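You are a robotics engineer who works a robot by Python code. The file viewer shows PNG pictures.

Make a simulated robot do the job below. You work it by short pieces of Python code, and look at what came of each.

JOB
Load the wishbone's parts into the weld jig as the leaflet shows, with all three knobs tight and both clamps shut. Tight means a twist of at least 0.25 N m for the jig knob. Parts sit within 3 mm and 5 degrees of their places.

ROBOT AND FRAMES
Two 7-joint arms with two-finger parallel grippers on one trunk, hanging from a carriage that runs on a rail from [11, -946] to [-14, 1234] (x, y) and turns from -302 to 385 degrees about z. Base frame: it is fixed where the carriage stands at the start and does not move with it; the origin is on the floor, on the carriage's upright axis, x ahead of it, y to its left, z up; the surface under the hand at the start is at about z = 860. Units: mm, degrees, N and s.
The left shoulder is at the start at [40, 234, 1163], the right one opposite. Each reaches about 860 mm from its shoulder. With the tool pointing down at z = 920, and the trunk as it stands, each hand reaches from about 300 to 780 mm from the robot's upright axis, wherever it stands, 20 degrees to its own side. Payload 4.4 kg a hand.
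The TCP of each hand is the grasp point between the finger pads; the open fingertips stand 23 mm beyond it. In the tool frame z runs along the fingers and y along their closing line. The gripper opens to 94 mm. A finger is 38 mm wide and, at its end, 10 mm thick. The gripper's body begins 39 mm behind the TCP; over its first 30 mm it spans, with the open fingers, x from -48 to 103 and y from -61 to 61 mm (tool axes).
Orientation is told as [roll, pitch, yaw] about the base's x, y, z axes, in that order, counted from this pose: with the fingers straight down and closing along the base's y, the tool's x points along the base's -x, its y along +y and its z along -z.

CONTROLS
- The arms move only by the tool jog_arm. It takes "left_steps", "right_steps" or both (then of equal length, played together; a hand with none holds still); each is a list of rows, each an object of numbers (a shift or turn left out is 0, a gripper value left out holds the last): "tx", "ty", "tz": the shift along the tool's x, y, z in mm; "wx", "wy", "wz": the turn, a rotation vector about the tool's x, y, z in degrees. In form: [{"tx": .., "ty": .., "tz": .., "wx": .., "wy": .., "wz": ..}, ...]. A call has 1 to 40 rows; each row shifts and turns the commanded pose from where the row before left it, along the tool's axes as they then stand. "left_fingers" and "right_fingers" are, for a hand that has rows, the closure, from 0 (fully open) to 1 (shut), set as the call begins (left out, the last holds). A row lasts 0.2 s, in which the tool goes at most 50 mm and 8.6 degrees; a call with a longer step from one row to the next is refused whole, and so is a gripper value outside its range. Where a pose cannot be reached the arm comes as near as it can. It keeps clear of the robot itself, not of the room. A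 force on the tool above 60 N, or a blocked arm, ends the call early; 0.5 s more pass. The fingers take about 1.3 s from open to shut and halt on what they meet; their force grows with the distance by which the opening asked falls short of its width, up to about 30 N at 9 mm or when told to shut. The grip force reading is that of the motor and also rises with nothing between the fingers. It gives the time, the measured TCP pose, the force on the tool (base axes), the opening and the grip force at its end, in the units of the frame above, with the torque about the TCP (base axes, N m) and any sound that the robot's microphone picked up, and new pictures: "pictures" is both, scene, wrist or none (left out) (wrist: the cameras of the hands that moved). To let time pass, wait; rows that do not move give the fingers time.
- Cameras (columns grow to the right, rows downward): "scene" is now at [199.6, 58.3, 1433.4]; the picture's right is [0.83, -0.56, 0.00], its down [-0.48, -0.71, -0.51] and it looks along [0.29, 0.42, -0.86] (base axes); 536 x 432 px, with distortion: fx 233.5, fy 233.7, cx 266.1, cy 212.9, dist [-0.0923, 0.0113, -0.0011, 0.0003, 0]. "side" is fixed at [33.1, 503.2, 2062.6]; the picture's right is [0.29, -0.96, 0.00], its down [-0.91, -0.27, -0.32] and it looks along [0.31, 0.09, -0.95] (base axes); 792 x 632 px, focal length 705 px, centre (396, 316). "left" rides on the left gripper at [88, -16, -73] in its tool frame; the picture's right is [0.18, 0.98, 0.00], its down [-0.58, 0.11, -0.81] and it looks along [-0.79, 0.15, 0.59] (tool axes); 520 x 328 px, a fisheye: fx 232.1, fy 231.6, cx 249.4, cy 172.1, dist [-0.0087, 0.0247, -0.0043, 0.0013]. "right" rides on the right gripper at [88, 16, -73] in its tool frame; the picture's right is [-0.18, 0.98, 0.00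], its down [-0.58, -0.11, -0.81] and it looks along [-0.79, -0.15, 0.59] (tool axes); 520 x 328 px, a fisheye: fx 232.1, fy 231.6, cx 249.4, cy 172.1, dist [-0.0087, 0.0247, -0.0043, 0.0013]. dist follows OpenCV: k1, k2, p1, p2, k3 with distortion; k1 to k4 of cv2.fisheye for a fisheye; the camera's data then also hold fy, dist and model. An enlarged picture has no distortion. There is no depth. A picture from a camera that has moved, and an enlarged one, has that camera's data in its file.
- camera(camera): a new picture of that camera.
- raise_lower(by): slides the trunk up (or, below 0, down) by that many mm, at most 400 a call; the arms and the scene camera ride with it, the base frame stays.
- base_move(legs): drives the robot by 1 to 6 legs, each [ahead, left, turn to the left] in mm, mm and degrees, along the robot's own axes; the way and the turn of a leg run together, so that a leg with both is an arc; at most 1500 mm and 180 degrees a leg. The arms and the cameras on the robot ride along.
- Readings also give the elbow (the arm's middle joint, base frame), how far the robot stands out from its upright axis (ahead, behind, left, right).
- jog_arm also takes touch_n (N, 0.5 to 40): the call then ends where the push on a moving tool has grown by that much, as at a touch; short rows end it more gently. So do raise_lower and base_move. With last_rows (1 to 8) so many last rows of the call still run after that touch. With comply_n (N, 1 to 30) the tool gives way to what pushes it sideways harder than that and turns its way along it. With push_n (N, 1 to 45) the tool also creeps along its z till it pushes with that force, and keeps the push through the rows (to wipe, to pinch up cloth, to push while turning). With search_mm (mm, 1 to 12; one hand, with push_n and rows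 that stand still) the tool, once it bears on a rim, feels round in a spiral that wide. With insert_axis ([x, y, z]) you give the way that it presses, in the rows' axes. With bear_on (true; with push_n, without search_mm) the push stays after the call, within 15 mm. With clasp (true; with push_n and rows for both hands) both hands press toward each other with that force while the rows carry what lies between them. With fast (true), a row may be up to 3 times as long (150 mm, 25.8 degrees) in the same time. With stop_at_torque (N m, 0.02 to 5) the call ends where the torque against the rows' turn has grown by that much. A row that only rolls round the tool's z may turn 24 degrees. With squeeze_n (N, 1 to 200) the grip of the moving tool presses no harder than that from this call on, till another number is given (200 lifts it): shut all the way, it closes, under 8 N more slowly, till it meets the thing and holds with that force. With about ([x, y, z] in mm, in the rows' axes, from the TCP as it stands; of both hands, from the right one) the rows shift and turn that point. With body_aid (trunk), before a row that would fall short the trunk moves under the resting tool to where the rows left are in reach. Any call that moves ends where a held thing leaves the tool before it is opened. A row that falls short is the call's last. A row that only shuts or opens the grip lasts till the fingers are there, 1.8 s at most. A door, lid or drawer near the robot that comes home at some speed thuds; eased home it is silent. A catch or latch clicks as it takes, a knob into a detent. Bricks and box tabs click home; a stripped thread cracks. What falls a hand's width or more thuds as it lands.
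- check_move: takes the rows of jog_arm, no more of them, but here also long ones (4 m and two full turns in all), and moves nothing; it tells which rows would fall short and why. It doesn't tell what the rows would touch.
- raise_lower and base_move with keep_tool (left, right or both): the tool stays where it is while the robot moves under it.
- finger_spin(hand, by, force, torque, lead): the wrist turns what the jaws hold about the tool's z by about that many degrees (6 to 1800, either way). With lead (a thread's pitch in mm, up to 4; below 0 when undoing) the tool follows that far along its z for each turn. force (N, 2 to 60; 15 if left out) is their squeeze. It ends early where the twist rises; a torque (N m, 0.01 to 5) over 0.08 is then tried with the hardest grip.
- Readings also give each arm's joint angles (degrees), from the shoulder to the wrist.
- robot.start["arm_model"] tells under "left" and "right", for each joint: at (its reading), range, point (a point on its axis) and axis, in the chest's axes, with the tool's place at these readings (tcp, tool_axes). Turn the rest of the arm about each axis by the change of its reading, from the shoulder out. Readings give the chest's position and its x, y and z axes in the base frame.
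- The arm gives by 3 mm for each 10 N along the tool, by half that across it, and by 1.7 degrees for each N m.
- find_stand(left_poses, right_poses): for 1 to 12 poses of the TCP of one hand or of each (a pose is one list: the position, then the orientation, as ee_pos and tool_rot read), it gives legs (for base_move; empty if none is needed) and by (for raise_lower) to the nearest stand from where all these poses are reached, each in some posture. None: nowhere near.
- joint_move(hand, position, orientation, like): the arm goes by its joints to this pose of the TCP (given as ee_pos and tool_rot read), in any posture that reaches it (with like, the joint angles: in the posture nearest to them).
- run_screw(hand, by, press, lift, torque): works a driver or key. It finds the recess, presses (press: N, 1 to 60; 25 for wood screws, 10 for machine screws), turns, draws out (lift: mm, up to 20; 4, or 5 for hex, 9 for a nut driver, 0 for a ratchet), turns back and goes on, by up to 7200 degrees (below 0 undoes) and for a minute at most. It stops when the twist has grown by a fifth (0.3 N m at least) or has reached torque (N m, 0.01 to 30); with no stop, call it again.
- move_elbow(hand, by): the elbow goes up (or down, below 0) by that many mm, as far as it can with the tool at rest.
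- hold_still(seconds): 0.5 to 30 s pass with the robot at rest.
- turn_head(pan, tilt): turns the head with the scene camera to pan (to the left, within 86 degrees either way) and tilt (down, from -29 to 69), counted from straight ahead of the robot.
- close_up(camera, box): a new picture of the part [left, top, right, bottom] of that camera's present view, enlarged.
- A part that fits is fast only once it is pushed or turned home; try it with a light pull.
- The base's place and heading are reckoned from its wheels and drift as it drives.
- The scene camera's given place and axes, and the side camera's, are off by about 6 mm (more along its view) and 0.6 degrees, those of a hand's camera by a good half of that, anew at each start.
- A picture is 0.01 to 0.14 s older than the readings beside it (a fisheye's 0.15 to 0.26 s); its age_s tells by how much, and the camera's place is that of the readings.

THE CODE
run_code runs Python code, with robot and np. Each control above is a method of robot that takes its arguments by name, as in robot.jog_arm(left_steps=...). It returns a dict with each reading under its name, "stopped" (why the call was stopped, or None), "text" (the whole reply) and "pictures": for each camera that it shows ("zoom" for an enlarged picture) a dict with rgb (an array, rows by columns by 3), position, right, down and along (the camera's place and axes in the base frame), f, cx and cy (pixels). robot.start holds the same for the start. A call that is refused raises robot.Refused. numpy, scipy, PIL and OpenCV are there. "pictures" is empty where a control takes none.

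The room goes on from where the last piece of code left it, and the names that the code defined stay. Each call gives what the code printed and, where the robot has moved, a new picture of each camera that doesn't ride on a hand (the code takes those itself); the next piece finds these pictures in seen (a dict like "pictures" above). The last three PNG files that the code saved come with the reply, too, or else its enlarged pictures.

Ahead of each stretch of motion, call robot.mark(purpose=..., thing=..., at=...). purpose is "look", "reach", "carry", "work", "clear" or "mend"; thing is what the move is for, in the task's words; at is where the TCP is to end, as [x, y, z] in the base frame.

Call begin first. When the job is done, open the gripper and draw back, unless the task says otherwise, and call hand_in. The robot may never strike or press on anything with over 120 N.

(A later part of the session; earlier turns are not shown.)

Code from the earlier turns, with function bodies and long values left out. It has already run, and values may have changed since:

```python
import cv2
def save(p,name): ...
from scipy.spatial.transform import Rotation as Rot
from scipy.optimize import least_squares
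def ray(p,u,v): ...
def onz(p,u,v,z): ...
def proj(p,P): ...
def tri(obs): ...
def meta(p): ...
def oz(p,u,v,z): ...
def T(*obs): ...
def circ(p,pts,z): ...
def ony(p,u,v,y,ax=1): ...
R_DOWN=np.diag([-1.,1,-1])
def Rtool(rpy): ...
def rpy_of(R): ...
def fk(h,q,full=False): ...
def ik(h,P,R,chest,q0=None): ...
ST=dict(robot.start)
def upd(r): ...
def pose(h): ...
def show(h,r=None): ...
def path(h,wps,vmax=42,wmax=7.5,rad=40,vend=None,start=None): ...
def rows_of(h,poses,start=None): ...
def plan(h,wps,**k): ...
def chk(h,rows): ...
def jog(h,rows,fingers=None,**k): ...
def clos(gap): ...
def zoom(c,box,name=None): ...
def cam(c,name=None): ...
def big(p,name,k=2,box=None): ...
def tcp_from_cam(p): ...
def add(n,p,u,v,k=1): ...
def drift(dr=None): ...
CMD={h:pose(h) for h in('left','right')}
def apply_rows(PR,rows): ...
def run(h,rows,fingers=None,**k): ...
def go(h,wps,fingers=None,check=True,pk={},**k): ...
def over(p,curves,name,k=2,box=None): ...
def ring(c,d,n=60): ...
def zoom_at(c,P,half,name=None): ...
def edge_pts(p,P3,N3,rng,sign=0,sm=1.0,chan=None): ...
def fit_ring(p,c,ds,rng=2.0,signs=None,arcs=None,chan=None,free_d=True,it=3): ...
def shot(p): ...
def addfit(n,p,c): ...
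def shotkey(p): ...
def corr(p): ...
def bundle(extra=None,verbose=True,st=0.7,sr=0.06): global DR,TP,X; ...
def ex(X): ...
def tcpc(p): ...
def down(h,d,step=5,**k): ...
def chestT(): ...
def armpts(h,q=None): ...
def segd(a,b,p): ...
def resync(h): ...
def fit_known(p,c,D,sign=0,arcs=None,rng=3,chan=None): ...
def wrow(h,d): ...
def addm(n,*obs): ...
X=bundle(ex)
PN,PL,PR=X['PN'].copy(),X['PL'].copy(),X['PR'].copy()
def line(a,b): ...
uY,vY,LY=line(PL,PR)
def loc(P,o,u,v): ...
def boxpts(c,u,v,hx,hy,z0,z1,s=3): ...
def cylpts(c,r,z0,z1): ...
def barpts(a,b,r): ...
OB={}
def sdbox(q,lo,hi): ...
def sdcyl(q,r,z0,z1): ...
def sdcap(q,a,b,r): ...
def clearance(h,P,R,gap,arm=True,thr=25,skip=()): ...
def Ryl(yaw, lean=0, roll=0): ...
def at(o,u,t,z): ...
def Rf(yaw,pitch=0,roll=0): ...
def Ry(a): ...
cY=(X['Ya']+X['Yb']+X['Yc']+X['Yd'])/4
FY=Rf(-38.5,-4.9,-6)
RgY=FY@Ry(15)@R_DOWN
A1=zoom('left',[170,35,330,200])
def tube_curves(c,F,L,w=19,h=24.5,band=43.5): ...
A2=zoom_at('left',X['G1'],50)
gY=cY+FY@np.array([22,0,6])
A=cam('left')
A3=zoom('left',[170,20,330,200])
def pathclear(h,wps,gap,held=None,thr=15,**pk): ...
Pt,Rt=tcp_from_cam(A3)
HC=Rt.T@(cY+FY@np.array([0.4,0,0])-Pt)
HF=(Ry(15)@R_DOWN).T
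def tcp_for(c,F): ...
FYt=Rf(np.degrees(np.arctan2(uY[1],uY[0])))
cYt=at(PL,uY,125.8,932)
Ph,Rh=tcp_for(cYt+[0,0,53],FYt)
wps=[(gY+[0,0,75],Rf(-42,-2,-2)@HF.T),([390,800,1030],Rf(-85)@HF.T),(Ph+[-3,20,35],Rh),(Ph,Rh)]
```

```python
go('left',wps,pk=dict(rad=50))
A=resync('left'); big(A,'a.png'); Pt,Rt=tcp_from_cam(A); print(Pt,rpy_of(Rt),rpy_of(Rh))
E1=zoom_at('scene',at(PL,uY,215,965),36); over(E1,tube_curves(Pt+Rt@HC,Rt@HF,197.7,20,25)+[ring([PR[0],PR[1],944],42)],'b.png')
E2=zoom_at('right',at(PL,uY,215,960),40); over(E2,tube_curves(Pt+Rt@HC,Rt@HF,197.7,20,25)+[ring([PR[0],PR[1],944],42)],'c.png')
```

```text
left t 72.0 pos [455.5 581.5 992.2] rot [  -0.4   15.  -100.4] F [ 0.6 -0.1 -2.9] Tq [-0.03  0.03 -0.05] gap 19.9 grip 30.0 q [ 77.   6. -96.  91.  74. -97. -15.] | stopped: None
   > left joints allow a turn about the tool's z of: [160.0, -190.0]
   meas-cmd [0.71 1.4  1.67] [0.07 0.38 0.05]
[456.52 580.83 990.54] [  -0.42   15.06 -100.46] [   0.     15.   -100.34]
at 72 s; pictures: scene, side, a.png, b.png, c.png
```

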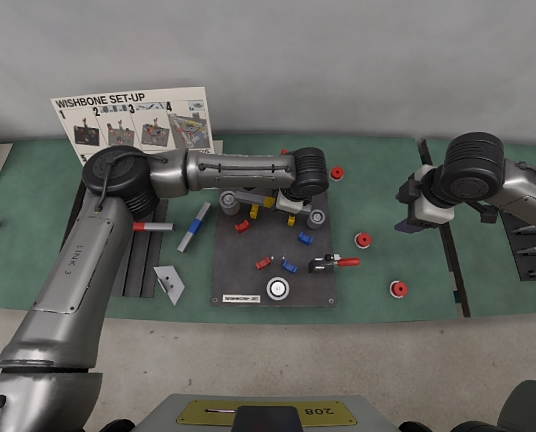

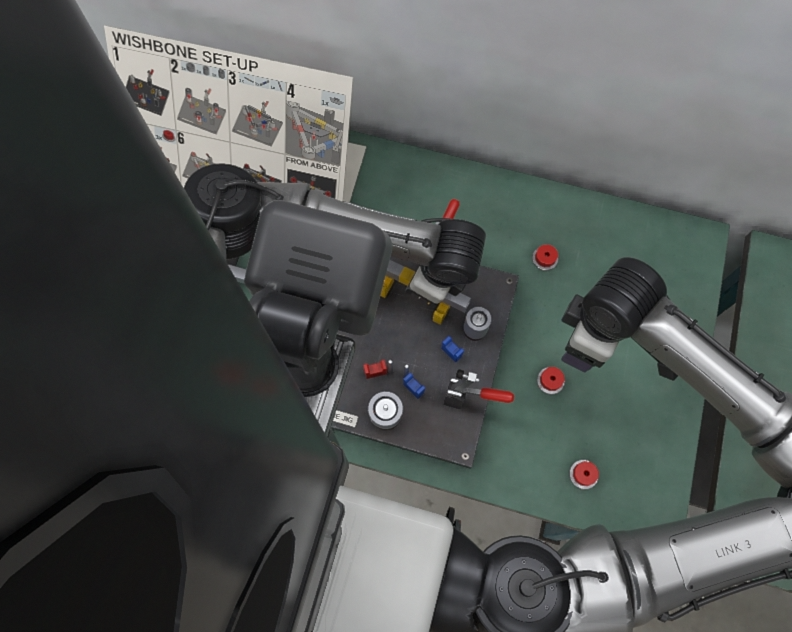

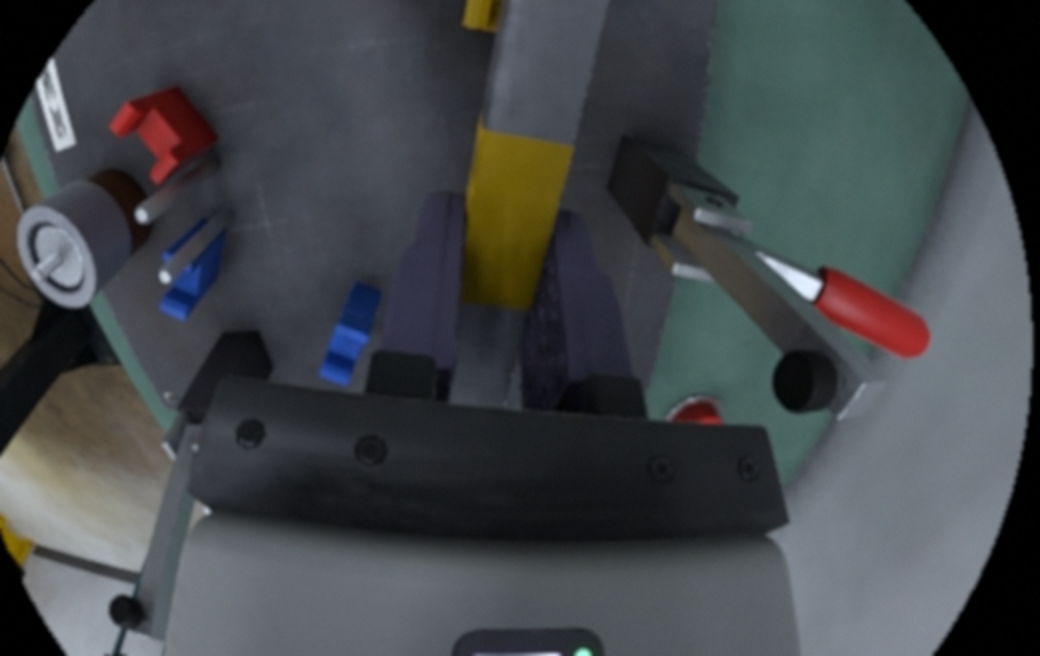

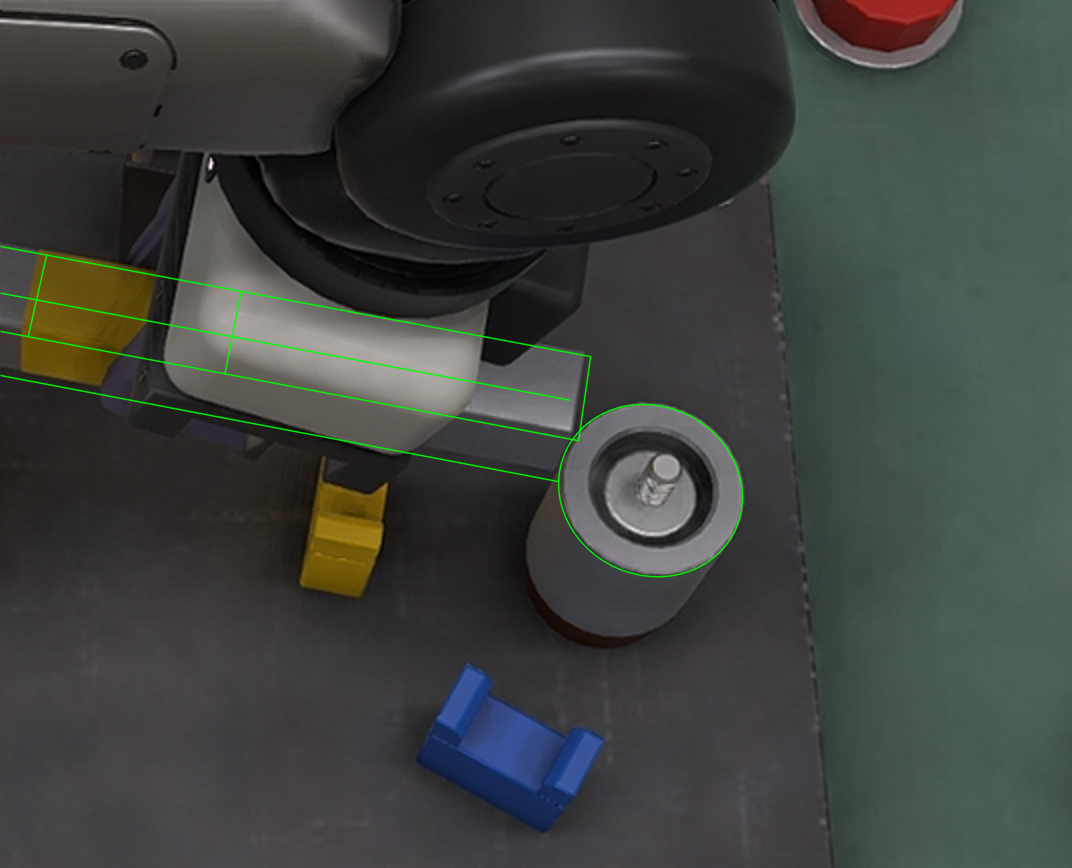

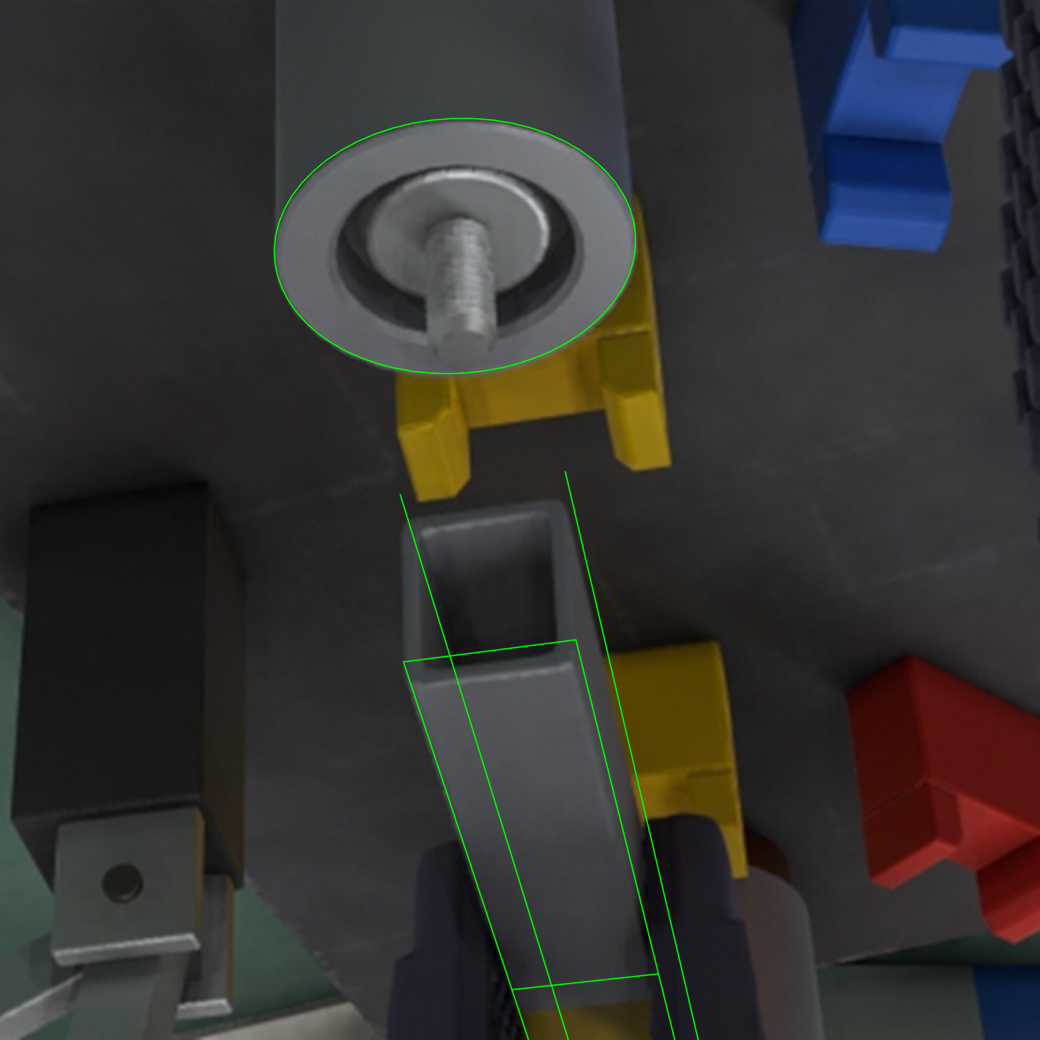

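```python
E3=zoom_at('side',at(PL,uY,215,965),53); big(E1,'a.png'); save(E3,'b.png')
E4=zoom_at('scene',at(PL,uY,45,965),36); big(E4,'c.png')
```

```text
at 72 s; pictures: a.png, b.png, c.png
```

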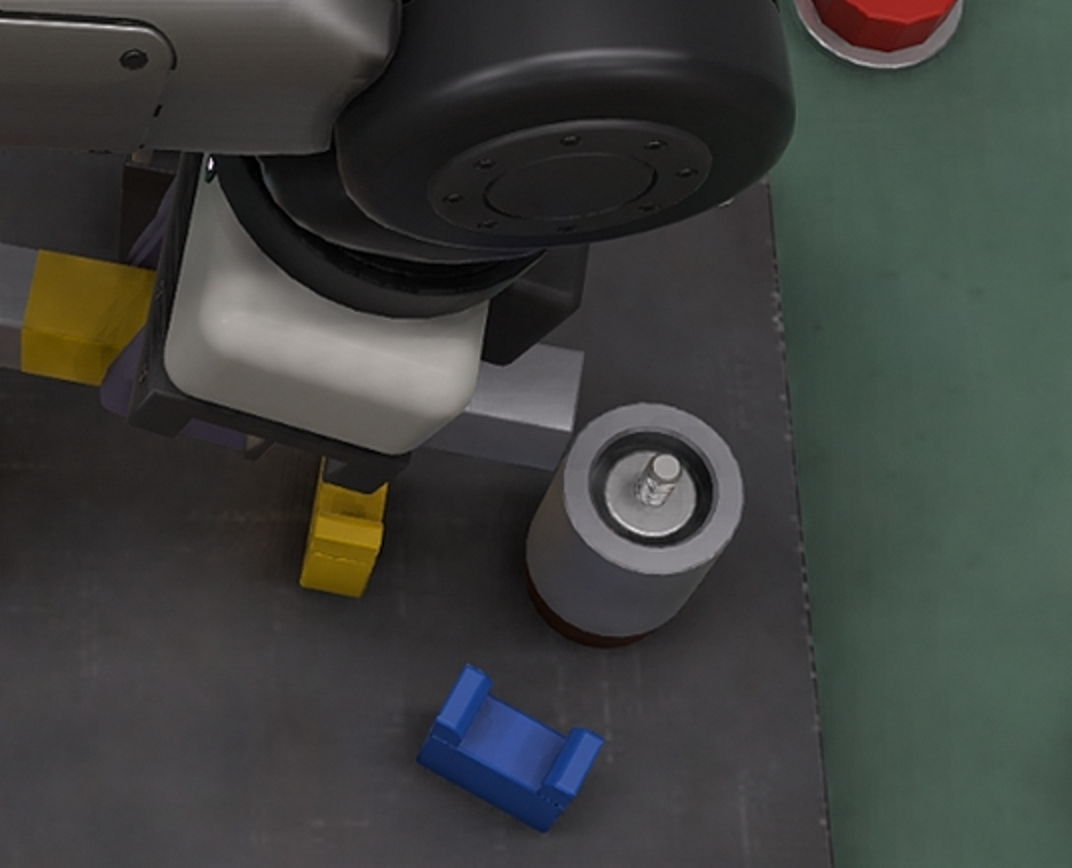

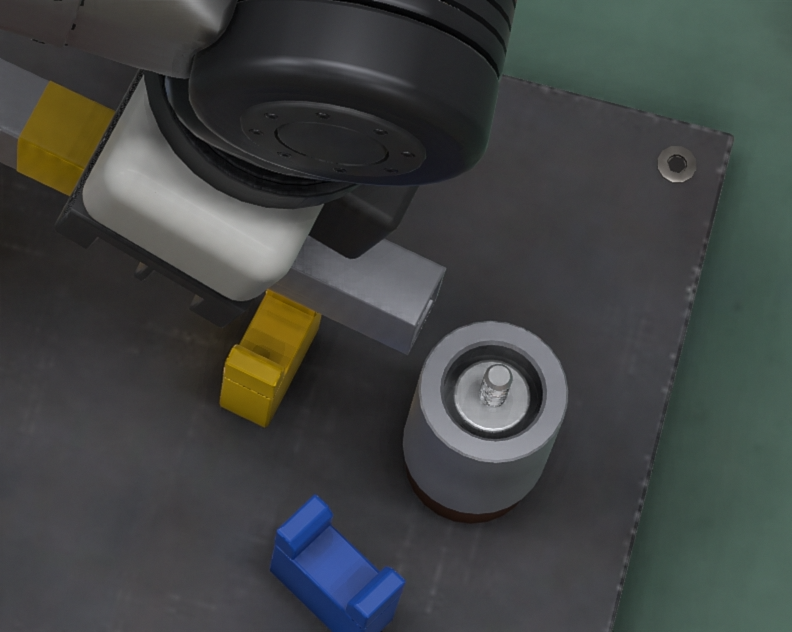

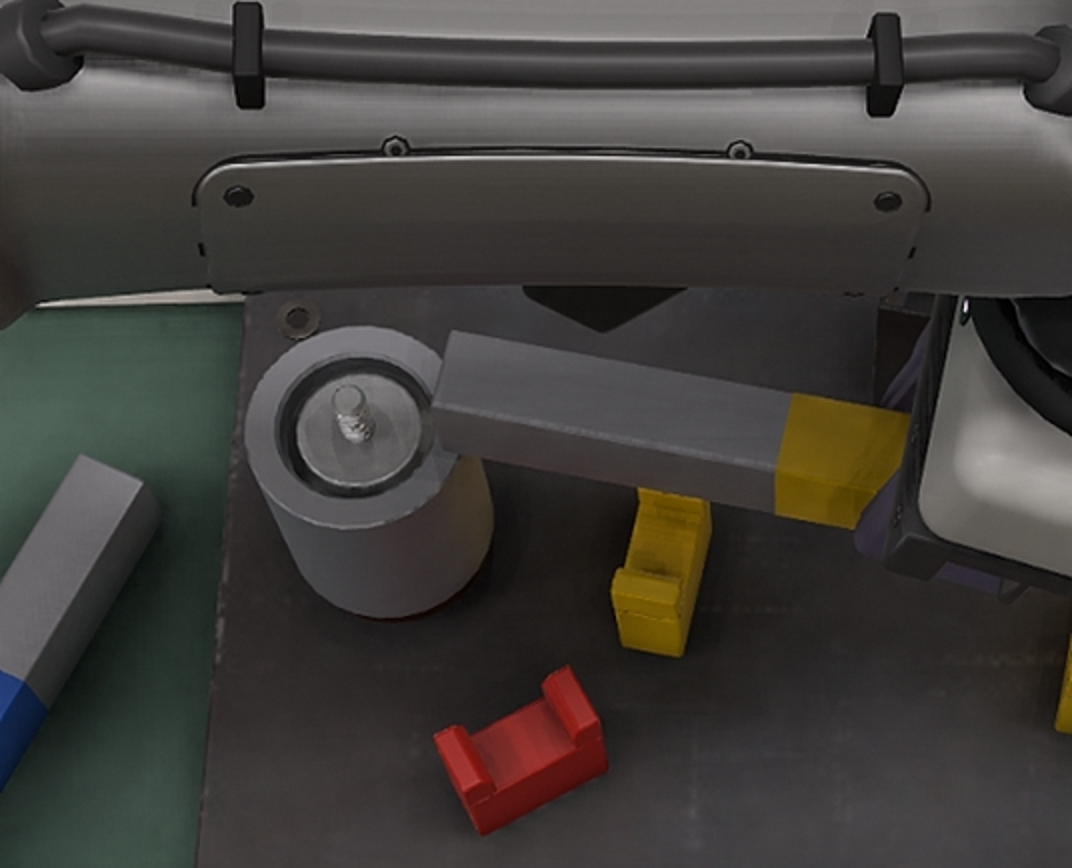

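```python
add('PR',E1,665,467,2); add('PR',E3,499,376); add('PR',E2,462,343,2); add('PL',E4,349,397,2); add('SFL',E4,298,319,2); add('SFR',E3,677,164)
for n in ['K1','K2']:
    z=zoom_at('right',X[n],25); addfit(n,z,fit_ring(z,X[n],[8.7],3,[1],chan=[1,0,0])[0])
z=zoom_at('scene',X['PN'],36); addfit('PN',z,fit_ring(z,X['PN'],[6.2],2,[-1])[0])
pz=zoom_at('left',(X['pinL']+X['pinR'])/2,30); over(pz,[X['pinL'],X['pinR']],'a.png',1)
X=bundle(ex,verbose=False); PN,PL,PR=X['PN'].copy(),X['PL'].copy(),X['PR'].copy(); uB,vB,LB=line(PN,PR); uR,vR,LR=line(PN,PL); uY,vY,LY=line(PL,PR); print(PN,PL,PR,LY)
def fit_tube(obs,c0,F0,L0,sL=1.0,rp=1.0):
    e0=Rot.from_matrix(F0).as_euler('ZYX',degrees=True); Q={id(o[0]):corr(o[0]) for o in obs}
    rays=[(Q[id(p)]['position'],ray(Q[id(p)],u/k,v/k),key) for p,u,v,k,key in obs]
    def f(x,det=False):
        F=Rf(*x[3:6]); o=[]
        for O,r,(a,b,z) in rays:
            al={1:x[6]/2,-1:-x[6]/2,0.5:x[9]/2,-0.5:-x[9]/2}[a]
            P=x[:3]+F@np.array([al,b*x[7]/2,-z*x[8]]); o.append(np.cross(P-O,r)/0.3)
        if det: return np.round([np.linalg.norm(t)*0.3 for t in o],1)
        return np.r_[np.concatenate(o),(x[6]-L0)/sL,(x[7]-19.3)/0.5,(x[8]-24)/0.7,(x[9]-43.6)/0.5,(x[4]-e0[1])/1.5,(x[5]-e0[2])/rp]
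    s=least_squares(f,np.r_[c0,e0,L0,19.3,24,43.6],loss='soft_l1',f_scale=2); print('tube',s.x,f(s.x,True)); return s.x[:3],Rf(*s.x[3:6]),s.x[6]
obs=[(E1,573,431,2,(1,-1,0)),(E3,416,325,1,(1,-1,0)),(E2,577,662,2,(1,-1,0)),(E1,584,353,2,(1,1,0)),(E3,446,268,1,(1,1,0)),(E2,405,683,2,(1,1,0)),
(E1,556,470,2,(1,-1,1)),(E3,408,354,1,(1,-1,1)),(E2,565,500,2,(1,-1,1)),(E2,402,521,2,(1,1,1)),(E4,432,405,2,(-1,-1,0)),(E4,452,331,2,(-1,1,0)),
(E3,50,81,1,(-.5,1,0)),(E4,792,393,2,(-.5,1,0)),(E3,18,139,1,(-.5,-1,0)),(E4,777,470,2,(-.5,-1,0)),(E3,17,169,1,(-.5,-1,1)),(E4,775,513,2,(-.5,-1,1))]
ct,Ft,Lt=fit_tube(obs,Pt+Rt@HC,Rt@HF,197.7)
print('centre',loc(ct,PL,uY,vY),'ends',loc(ct-Ft[:,0]*Lt/2,PL,uY,vY),loc(ct+Ft[:,0]*Lt/2,PL,uY,vY), 'from hand',loc(Pt+Rt@HC,PL,uY,vY))
for p in (E1,E2,E3): c,e=fit_known(p,[PR[0],PR[1],944],42,0,rng=1.2); print(loc(c,PL,uY,vY),e, loc(fit_ring(p,[PR[0],PR[1],944],[42],1.2,[0])[0],PL,uY,vY))
r_=fit_ring(E4,[PL[0],PL[1],950],[52],1.2,[0],arcs=[(0,230)]); print(loc(r_[0],PL,uY,vY),r_[1:])
```

```text
[249.33 587.01 949.59] [481.1  724.57 964.07] [436.76 482.06 958.66] 246.5253461208033
tube [ 460.96  603.26  986.52 -100.35   -0.16   -0.33  197.51   19.05   23.54   43.94] [0.1 0.3 0.5 0.5 0.2 0.4 0.3 0.3 0.3 0.4 0.3 0.4 0.1 0.2 0.3 0.4 0.4 0.2]
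centre [123.    2.  986.5] ends [ 24.2   2.  986.2] [221.7   2.  986.8] from hand [124.5   1.6 985. ]
[248.    3.7 935.4] 0.09 [246.7   0.3 944. ]
[245.5   0.3 944. ] 0.04 [245.5   0.3 944. ]
[246.    4.1 933.3] 0.05 [246.4   0.3 944. ]
[ -0.1  -0.8 950. ] (array([51.6]), 0.05)
at 72 s; pictures: a.png
```

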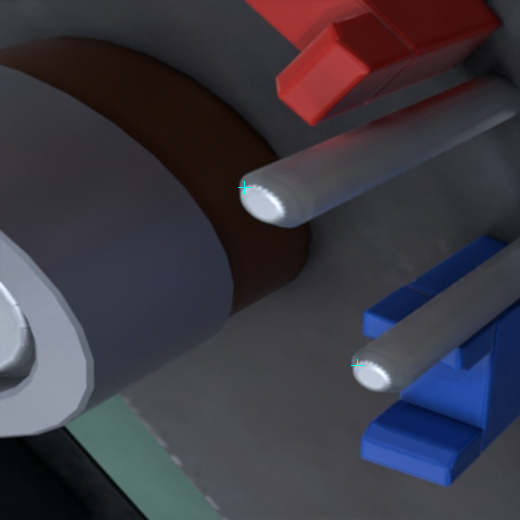

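```python
add('pinL',pz,263,204); add('pinR',pz,372,375)
def tube_pt(c,F,L,key,w=19.1,h=23.6,band=43.9):
    a,b,z=key; return c+F@np.array([{1:L/2,-1:-L/2,.5:band/2,-.5:-band/2}[a],b*w/2,-z*h])
def retrack(obs,newp,c,F,L,shift,hw=11,sr=12):
    out=[]
    for p,u,v,k,key in obs:
        q=newp[id(p)]; u,v=u/k,v/k; P=tube_pt(c,F,L,key)
        d=np.array([u,v])-proj(corr(p),P)[0]; uv=proj(corr(q),P+shift)[0]+d
        g0=p['rgb'].astype(np.float32); g1=q['rgb'].astype(np.float32)
        t=cv2.getRectSubPix(g0,(2*hw+1,2*hw+1),(float(u-.5),float(v-.5))); s=cv2.getRectSubPix(g1,(2*(hw+sr)+1,2*(hw+sr)+1),(float(uv[0]-.5),float(uv[1]-.5)))
        m=cv2.matchTemplate(s,t,cv2.TM_CCOEFF_NORMED); j,i=np.unravel_index(m.argmax(),m.shape)
        if m.max()<0.75 or min(i,j)==0 or max(i,j)==2*sr: continue
        di=(m[j,i-1]-m[j,i+1])/(2*(m[j,i-1]-2*m[j,i]+m[j,i+1])); dj=(m[j-1,i]-m[j+1,i])/(2*(m[j-1,i]-2*m[j,i]+m[j+1,i]))
        out.append((q,uv[0]+i+di-sr,uv[1]+j+dj-sr,1,key))
    print(len(out),'of',len(obs),'tracked'); return out
def same_shot(q,p):
    # a camera that has not moved keeps the pose it had
    print('  cam moved by',np.array(q['position'])-p['position'])
sh=uY*2.7-vY*2.0+[0,0,-8]
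run('left',[wrow('left',sh/2)]*2)
N1=zoom_at('scene',at(PL,uY,215,965),36); N2=zoom_at('right',at(PL,uY,215,960),40); N3=zoom_at('side',at(PL,uY,215,965),53); N4=zoom_at('scene',at(PL,uY,45,965),36)
same_shot(N1,E1); same_shot(N2,E2)
obs2=retrack(obs,{id(E1):N1,id(E2):N2,id(E3):N3,id(E4):N4},ct,Ft,Lt,sh)
ct2,Ft2,Lt2=fit_tube(obs2,ct+sh,Ft,Lt,0.3)
print('centre',loc(ct2,PL,uY,vY),'ends',loc(ct2-Ft2[:,0]*Lt2/2,PL,uY,vY),loc(ct2+Ft2[:,0]*Lt2/2,PL,uY,vY))
for p in (N1,N2,N3): print(loc(fit_ring(p,[PR[0],PR[1],944],[42],1.2,[0])[0],PL,uY,vY))
print(loc(fit_ring(N4,[PL[0],PL[1],950],[52],1.2,[0],arcs=[(0,230)])[0],PL,uY,vY))
for p,n in((N1,'a.png'),(N2,'b.png'),(N4,'c.png')): over(p,tube_curves(ct2,Ft2,Lt2,19.1,23.6,43.9),n,1)
```

```text
left t 72.8 pos [453.3 578.3 981.2] rot [  -0.4   14.9 -100.4] F [ 0.4  0.2 -2.5] Tq [-0.03  0.05  0.02] gap 19.9 grip 30.0 q [ 76.   5. -97.  90.  73. -97. -14.] | stopped: None
   > left joints allow a turn about the tool's z of: [160.0, -190.0]
   meas-cmd [-0.43 -0.46 -1.89] [-0.1   0.02 -0.  ]
  cam moved by [0. 0. 0.]
  cam moved by [-0.1 -0.1  0. ]
13 of 18 tracked
tube [ 457.62  600.14  977.49 -100.11    0.02   -0.31  197.1    19.04   23.18   44.03] [0.2 0.3 0.6 0.5 0.8 0.8 0.7 0.1 0.  0.4 0.5 0.4 0.1]
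centre [126.6  -0.7 977.5] ends [ 28.1  -1.2 977.5] [225.2  -0.3 977.5]
[246.8   0.4 944. ]
[245.6   0.4 944. ]
[246.5   0.3 944. ]
[  0.1  -0.7 950. ]
at 73 s; pictures: scene, side, a.png, b.png, c.png
```

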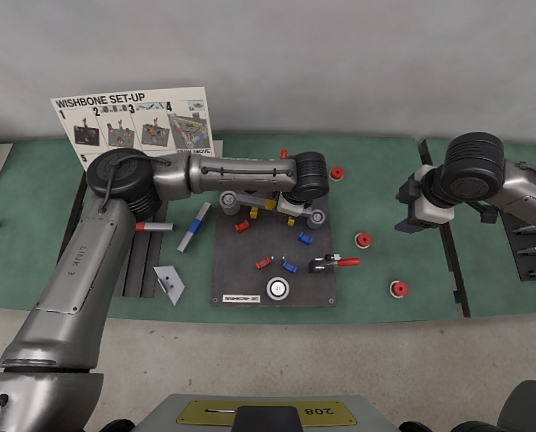

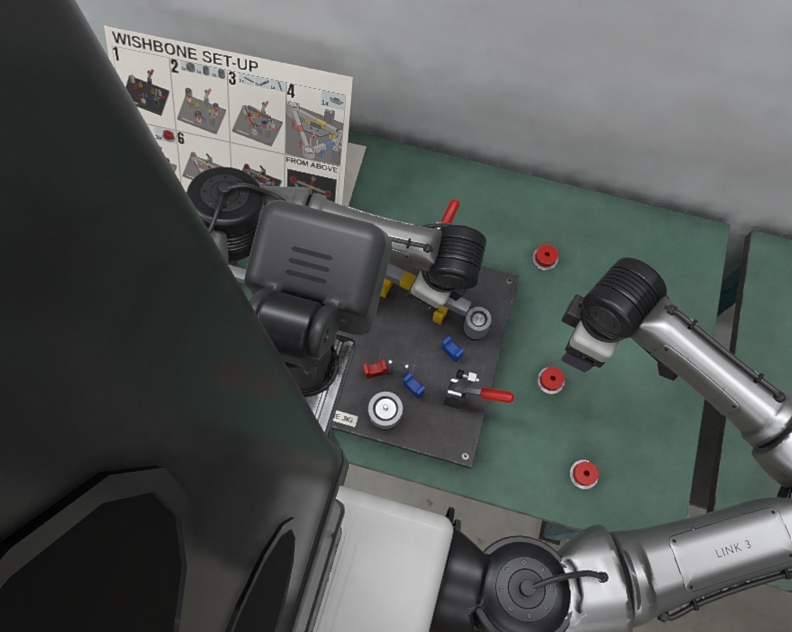

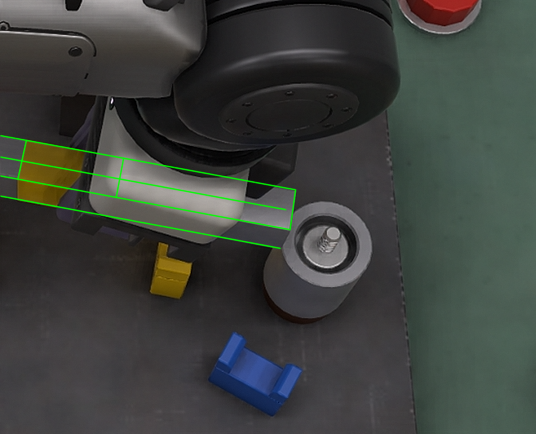

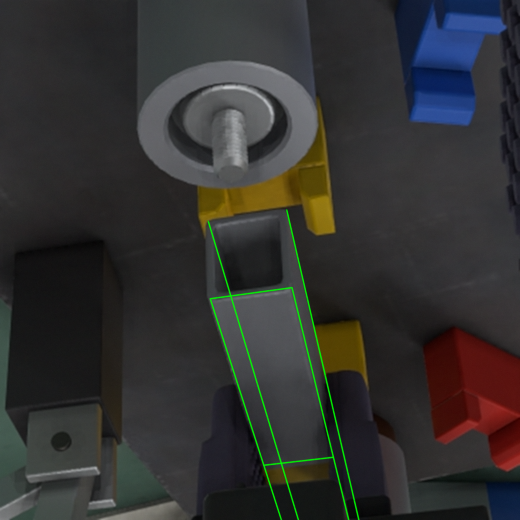

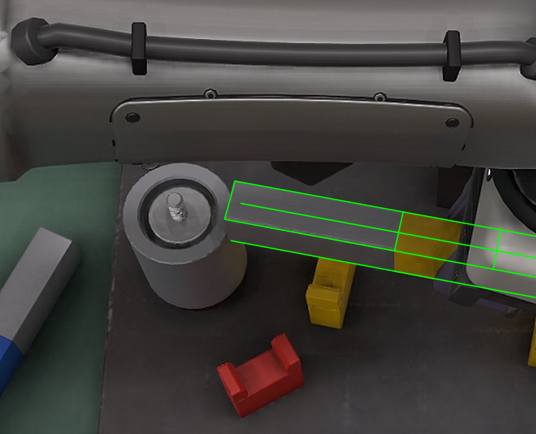

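```python
sh=-uY*0.9+vY*0.5+[0,0,-2]
run('left',[wrow('left',sh)]+[wrow('left',[0,0,-5])]*10,touch_n=5)
N1=zoom_at('scene',at(PL,uY,215,935),36); N2=zoom_at('right',at(PL,uY,215,935),40); N4=zoom_at('scene',at(PL,uY,45,935),36)
big(N1,'a.png'); big(N2,'b.png'); big(N4,'c.png'); A=resync('left'); print(tcp_from_cam(A)[0])
```

```text
left t 75.5 pos [453.8 579.2 937.6] rot [  -0.4   14.9 -100.4] F [ 0.4 -0.5 -2.4] Tq [-0.08  0.03 -0.02] gap 19.9 grip 29.9 q [  73.    5. -100.   87.   70.  -93.  -16.] | stopped: stopped in row 11 (left hand): the force on the tool changed by as much as was asked; the commanded pose now lies on the row's line, as far along as the tool got
   > left joints allow a turn about the tool's z of: [160.0, -200.0]
   > stopped in row 11 (left hand): the force on the tool changed by as much as was asked; the commanded pose now lies on the row's line, as far along as the tool got
[452.66 578.17 937.98]
at 75 s; pictures: scene, side, a.png, b.png, c.png
```

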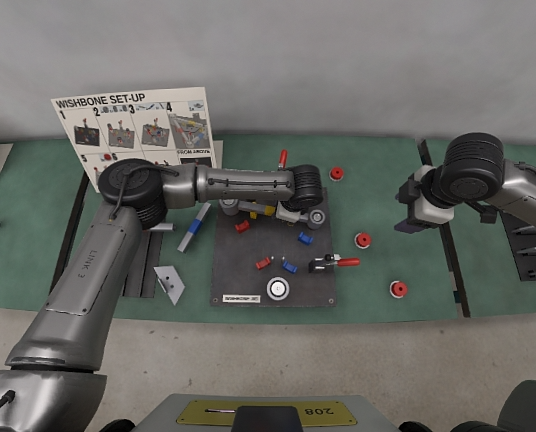

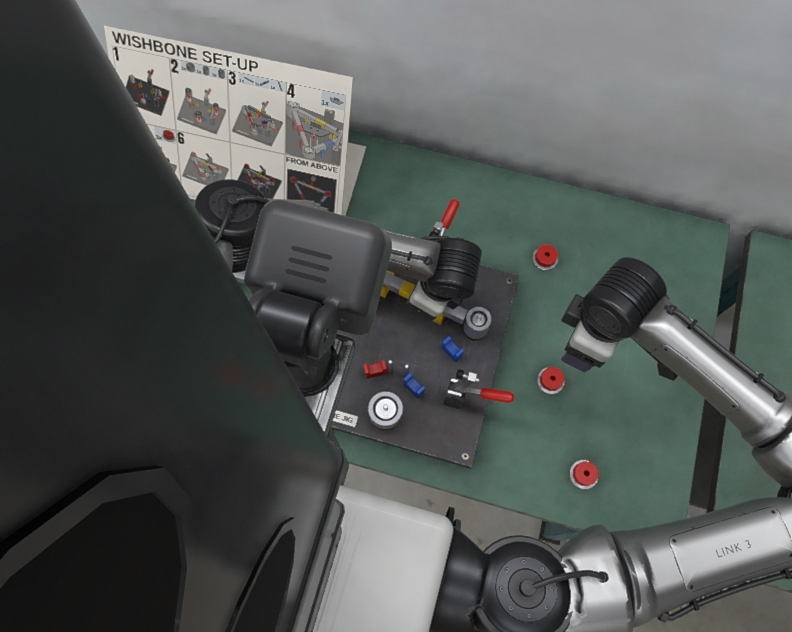

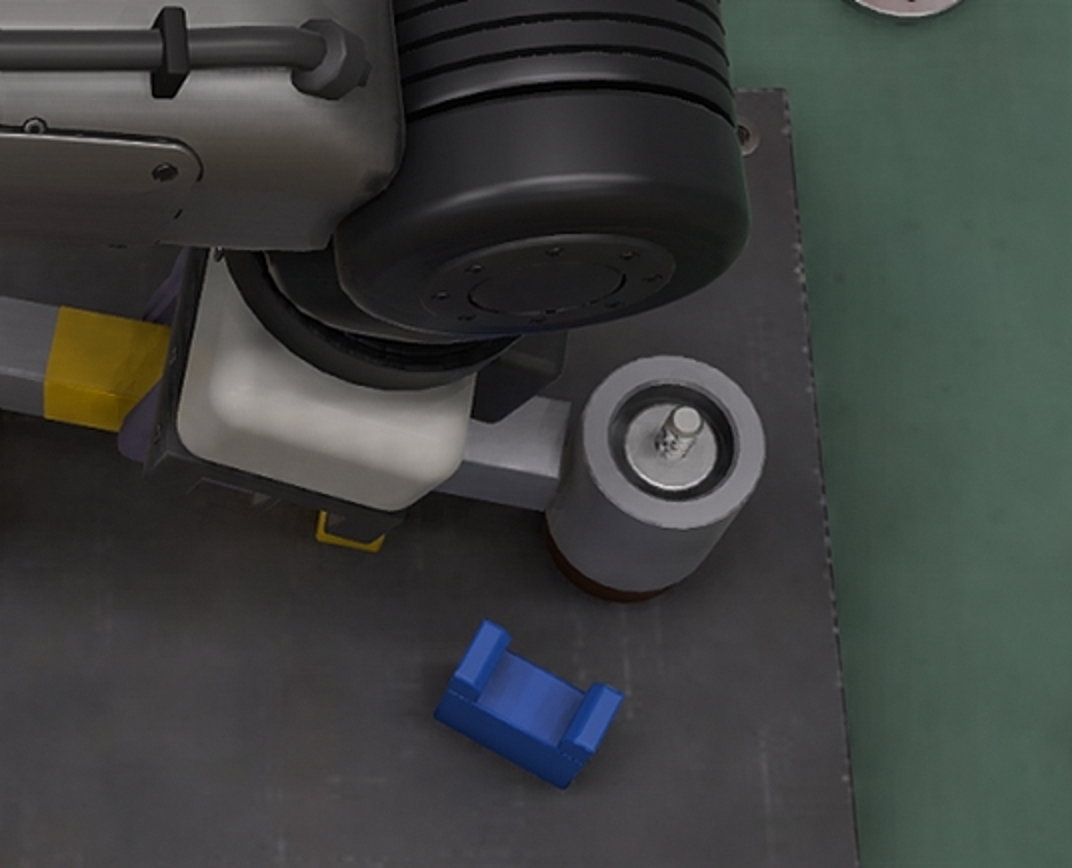

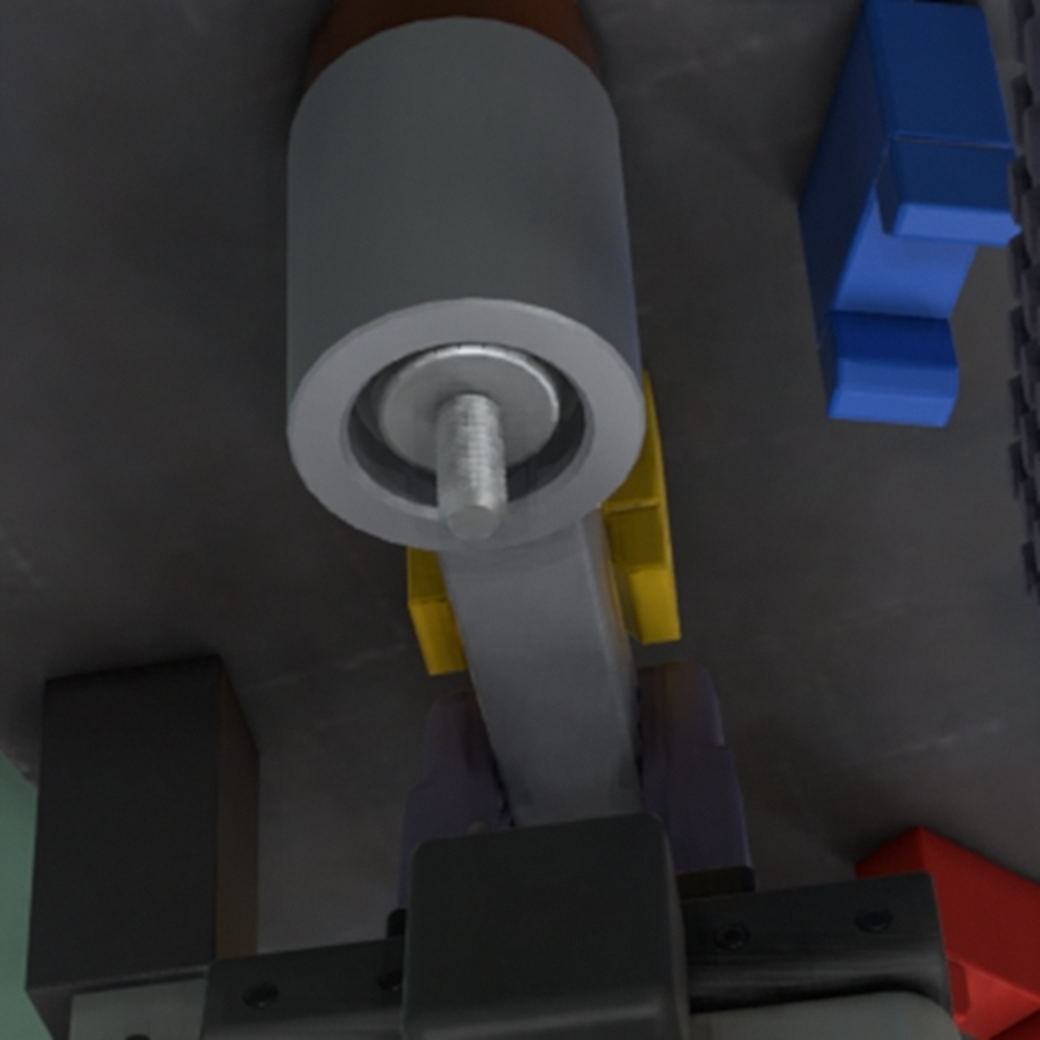

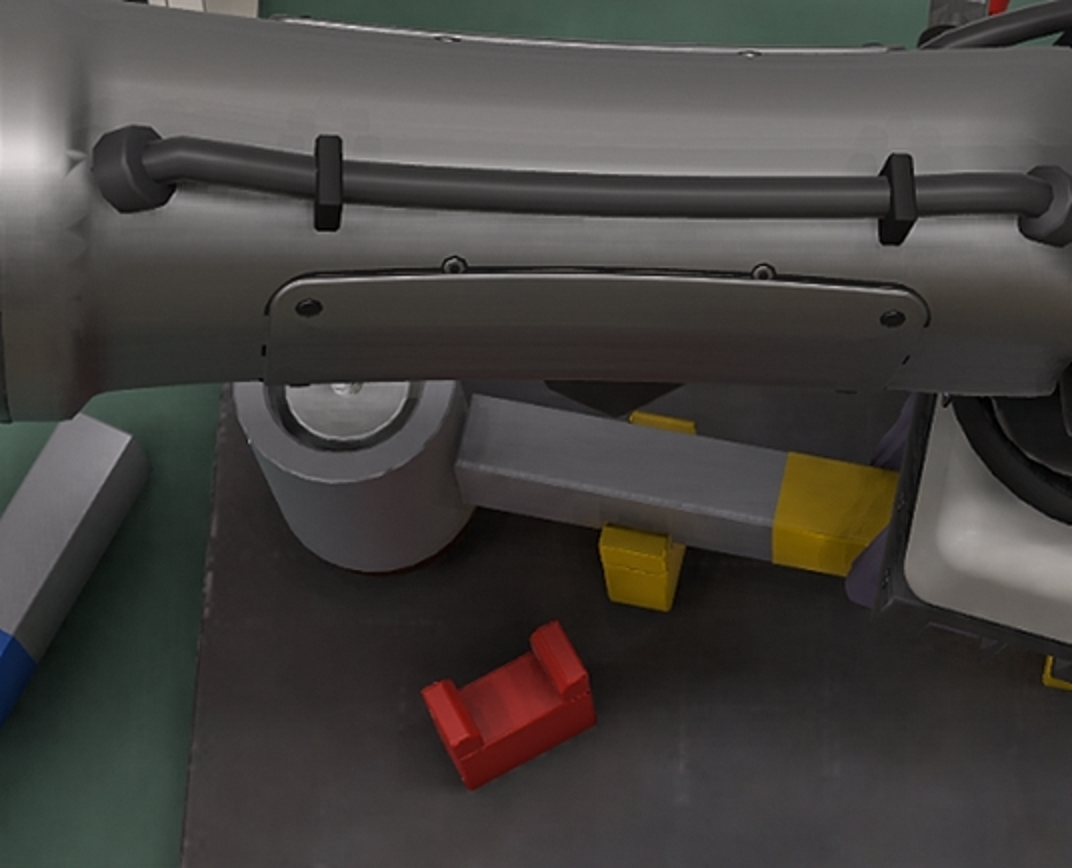

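```python
robot.mark(purpose='clear',thing='yellow tube',at=[450,590,1020])
run('left',[{}],fingers=clos(40))
cB=(X['Ba']+X['Bb']+X['Bc']+X['Bd'])/4; d=(X['Bc']+X['Bd']-X['Ba']-X['Bb'])/2; LBt=np.linalg.norm(d); FB=Rf(np.degrees(np.arctan2(d[1],d[0]))); print(cB,LBt,rpy_of(FB@R_DOWN))
gB=cB+FB@np.array([16,0,7]); RgB=FB@Ry(20)@R_DOWN
P,R=CMD['left']
wps=[(P+[-2,0,75],R),([432,740,1030],Ryl(-50,18)),(gB+[0,0,105],RgB),(gB+[0,0,55],RgB)]
print(pathclear('left',wps,40,rad=35))
robot.mark(purpose='reach',thing='blue tube',at=gB.tolist())
go('left',wps,pk=dict(rad=35))
A=resync('left'); A1=zoom('left',[170,35,330,200]); over(A1,tube_curves(cB,FB,LBt,19.3,24),'a.png'); print(tcp_from_cam(A1)[0]-gB); big(A,'b.png')
```

```text
left t 76.2 pos [453.8 579.3 937.6] rot [  -0.4   14.9 -100.4] F [0.3 0.9 0.2] Tq [ 0.02 -0.03  0.  ] gap 39.6 grip 0.0 q [  73.    5. -100.   87.   70.  -93.  -16.] | stopped: None
   > left joints allow a turn about the tool's z of: [160.0, -200.0]
   meas-cmd [ 0.76  0.78 -0.25] [0. 0. 0.]
[421.73 831.28 885.23] 162.96599029132724 [  0.     0.   -23.77]
{('c1arm', 'body'): 8.6, ('yelcr', 'finger'): 12.0, ('c1arm', 'rail'): 11.7}
left t 80.0 pos [437.8 825.2 946.2] rot [  0.2  19.9 -23.8] F [-0.4 -0.4  0.4] Tq [0.01 0.03 0.03] gap 39.6 grip 0.1 q [ 71.  40. -95. 101.  85. -92.  38.] | stopped: None
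   > left joints allow a turn about the tool's z of: [210.0, -130.0]
   meas-cmd [ 1.43  0.36 -1.03] [ 0.13 -0.17 -0.1 ]
[-0.51 -0.91 53.93]
at 80 s; pictures: scene, side, a.png, b.png
```

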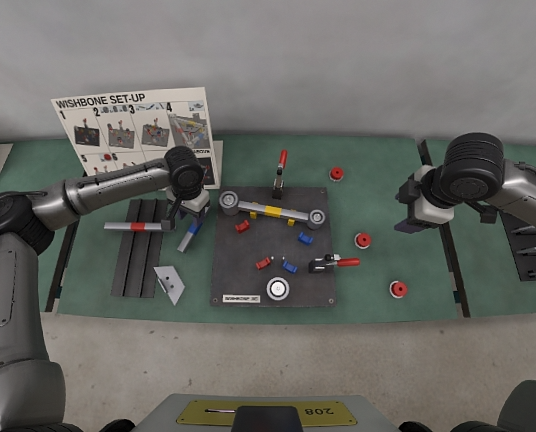

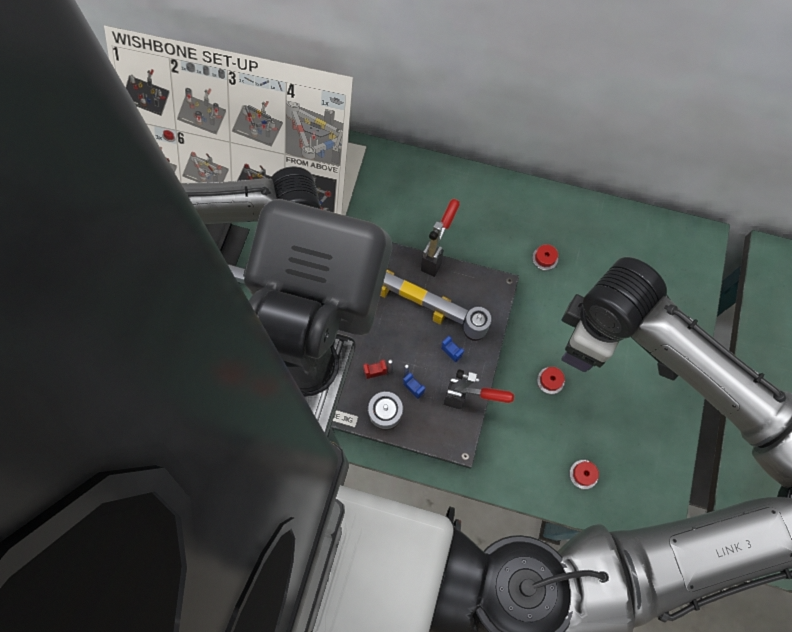

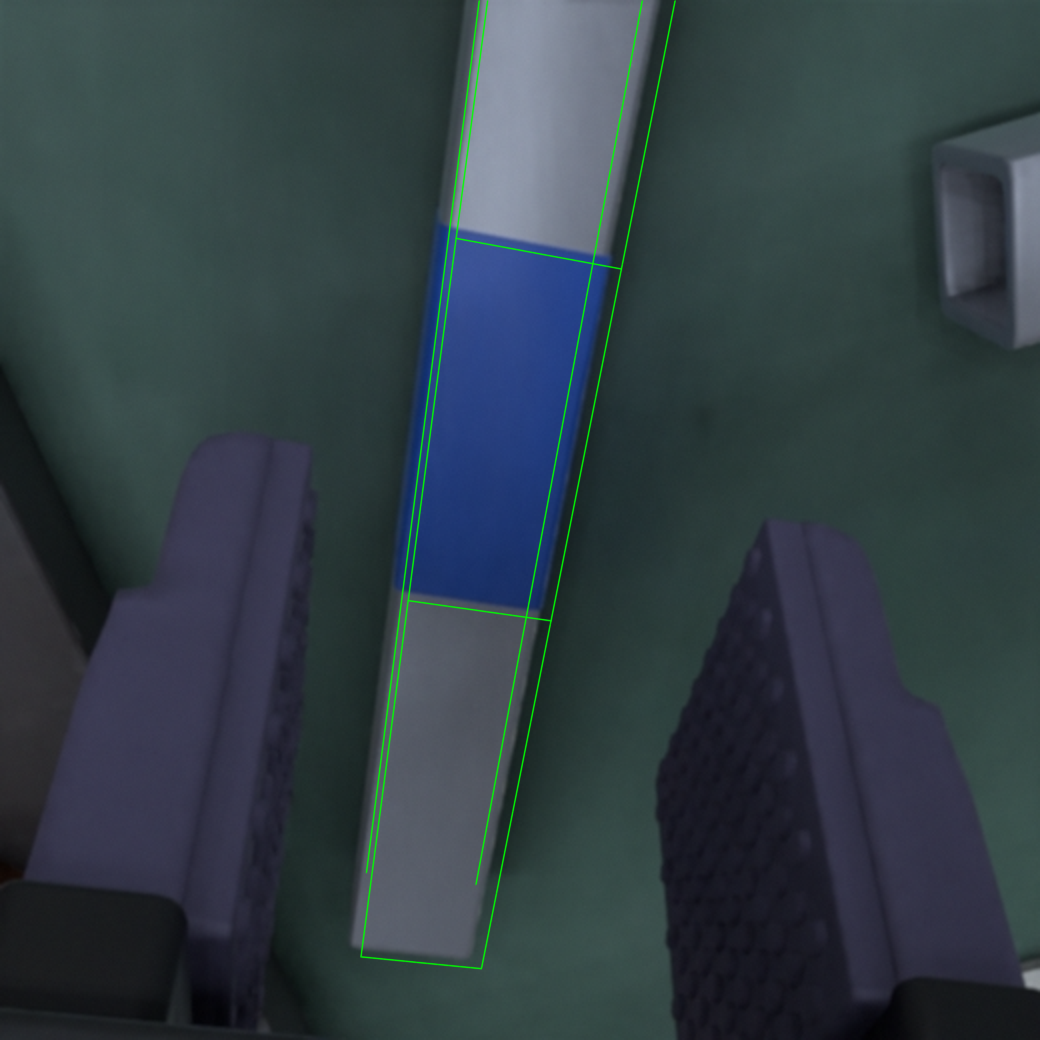

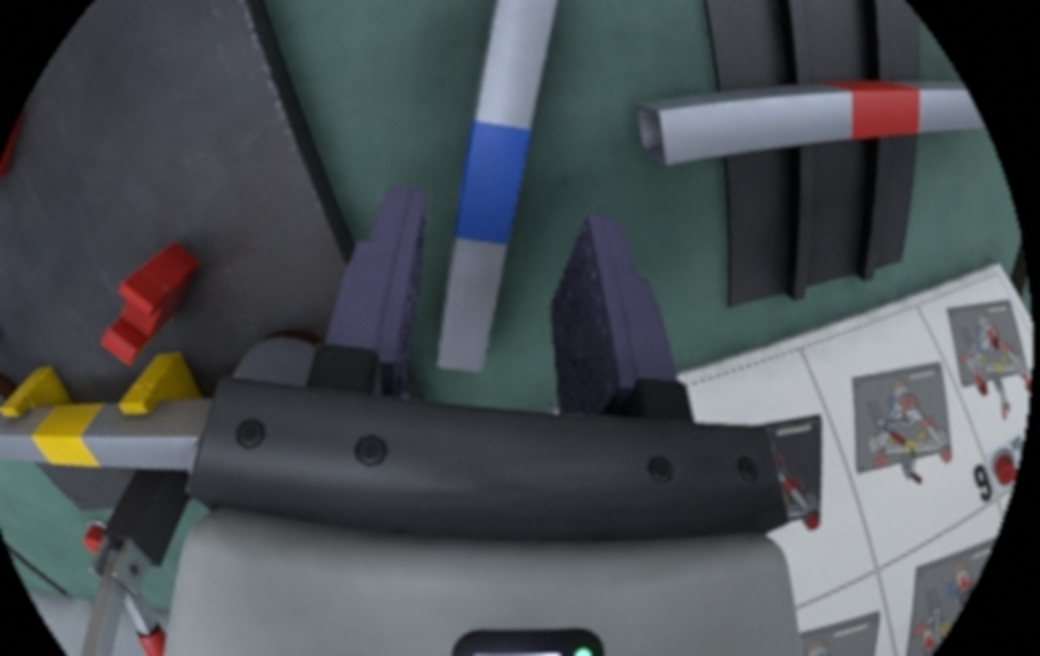

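```python
CMD['left']=(tcp_from_cam(A1)[0],CMD['left'][1]); cB2=cB+FB@np.array([-1.1,-1.4,0]); g=cB2+FB@np.array([16,0,7])
go('left',[(g+[0,0,22],RgB),(g,RgB)],pk=dict(vmax=20))
run('left',[{}],fingers=1.0)
assert 17<ST['left_finger_gap']<22
A3=zoom('left',[170,20,330,200]); over(A3,tube_curves(cB2,FB,LBt,19.3,24),'a.png'); Pt,Rt=tcp_from_cam(A3); print(Pt-g)
HC=Rt.T@(cB2-Pt); HC[1]=0; HF=(Ry(20)@R_DOWN).T; print(HC,Rot.from_matrix(R_DOWN@Rt.T@FB).as_euler('ZYX',degrees=True))
FBt=Rf(np.degrees(np.arctan2(uB[1],uB[0]))); cBt=at(PN,uB,110.95,932)
Ph,Rh=tcp_for(cBt+[0,0,42],FBt); print(Ph)
OB['ytube']=boxpts(cYt,uY,vY,99,10,907,932)
wps=[(g+[-3,0,110],RgB),([385,640,1020],Rh),(Ph+vB*8+uB*3+[0,0,35],Rh),(Ph,Rh)]
print(pathclear('left',wps,20,(HC,HF,[-82,-10,-25],[82,10,0]),rad=40))
```

```text
left t 81.5 pos [435.9 826.4 892.8] rot [  0.2  19.9 -23.8] F [-0.7  0.7 -0.2] Tq [0.01 0.   0.  ] gap 39.6 grip 0.0 q [ 67.  38. -96.  96.  80. -88.  35.] | stopped: None
   > left joints allow a turn about the tool's z of: [200.0, -140.0]
   meas-cmd [1.1  2.4  0.57] [ 0.13 -0.17 -0.1 ]
left t 82.5 pos [435.9 826.3 892.8] rot [  0.2  19.9 -23.8] F [-0.6 -0.2 -0.5] Tq [-0.06 -0.01 -0.04] gap 19.3 grip 30.3 q [ 67.  38. -96.  96.  80. -88.  35.] | stopped: None
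   > left joints allow a turn about the tool's z of: [200.0, -140.0]
   meas-cmd [1.1  2.3  0.57] [ 0.13 -0.17 -0.1 ]
[1.4  1.   0.39]
[13.37  0.   12.68] [  0.02 -19.82   0.  ]
[360.88 524.55 981.34]
{('PL', 'body'): 13.1, ('c2arm', 'rail'): 12.5, ('PR', 'held'): 4.1, ('PN', 'held'): 13.0, ('pins', 'held'): 12.9}
at 83 s; pictures: scene, side, a.png
```

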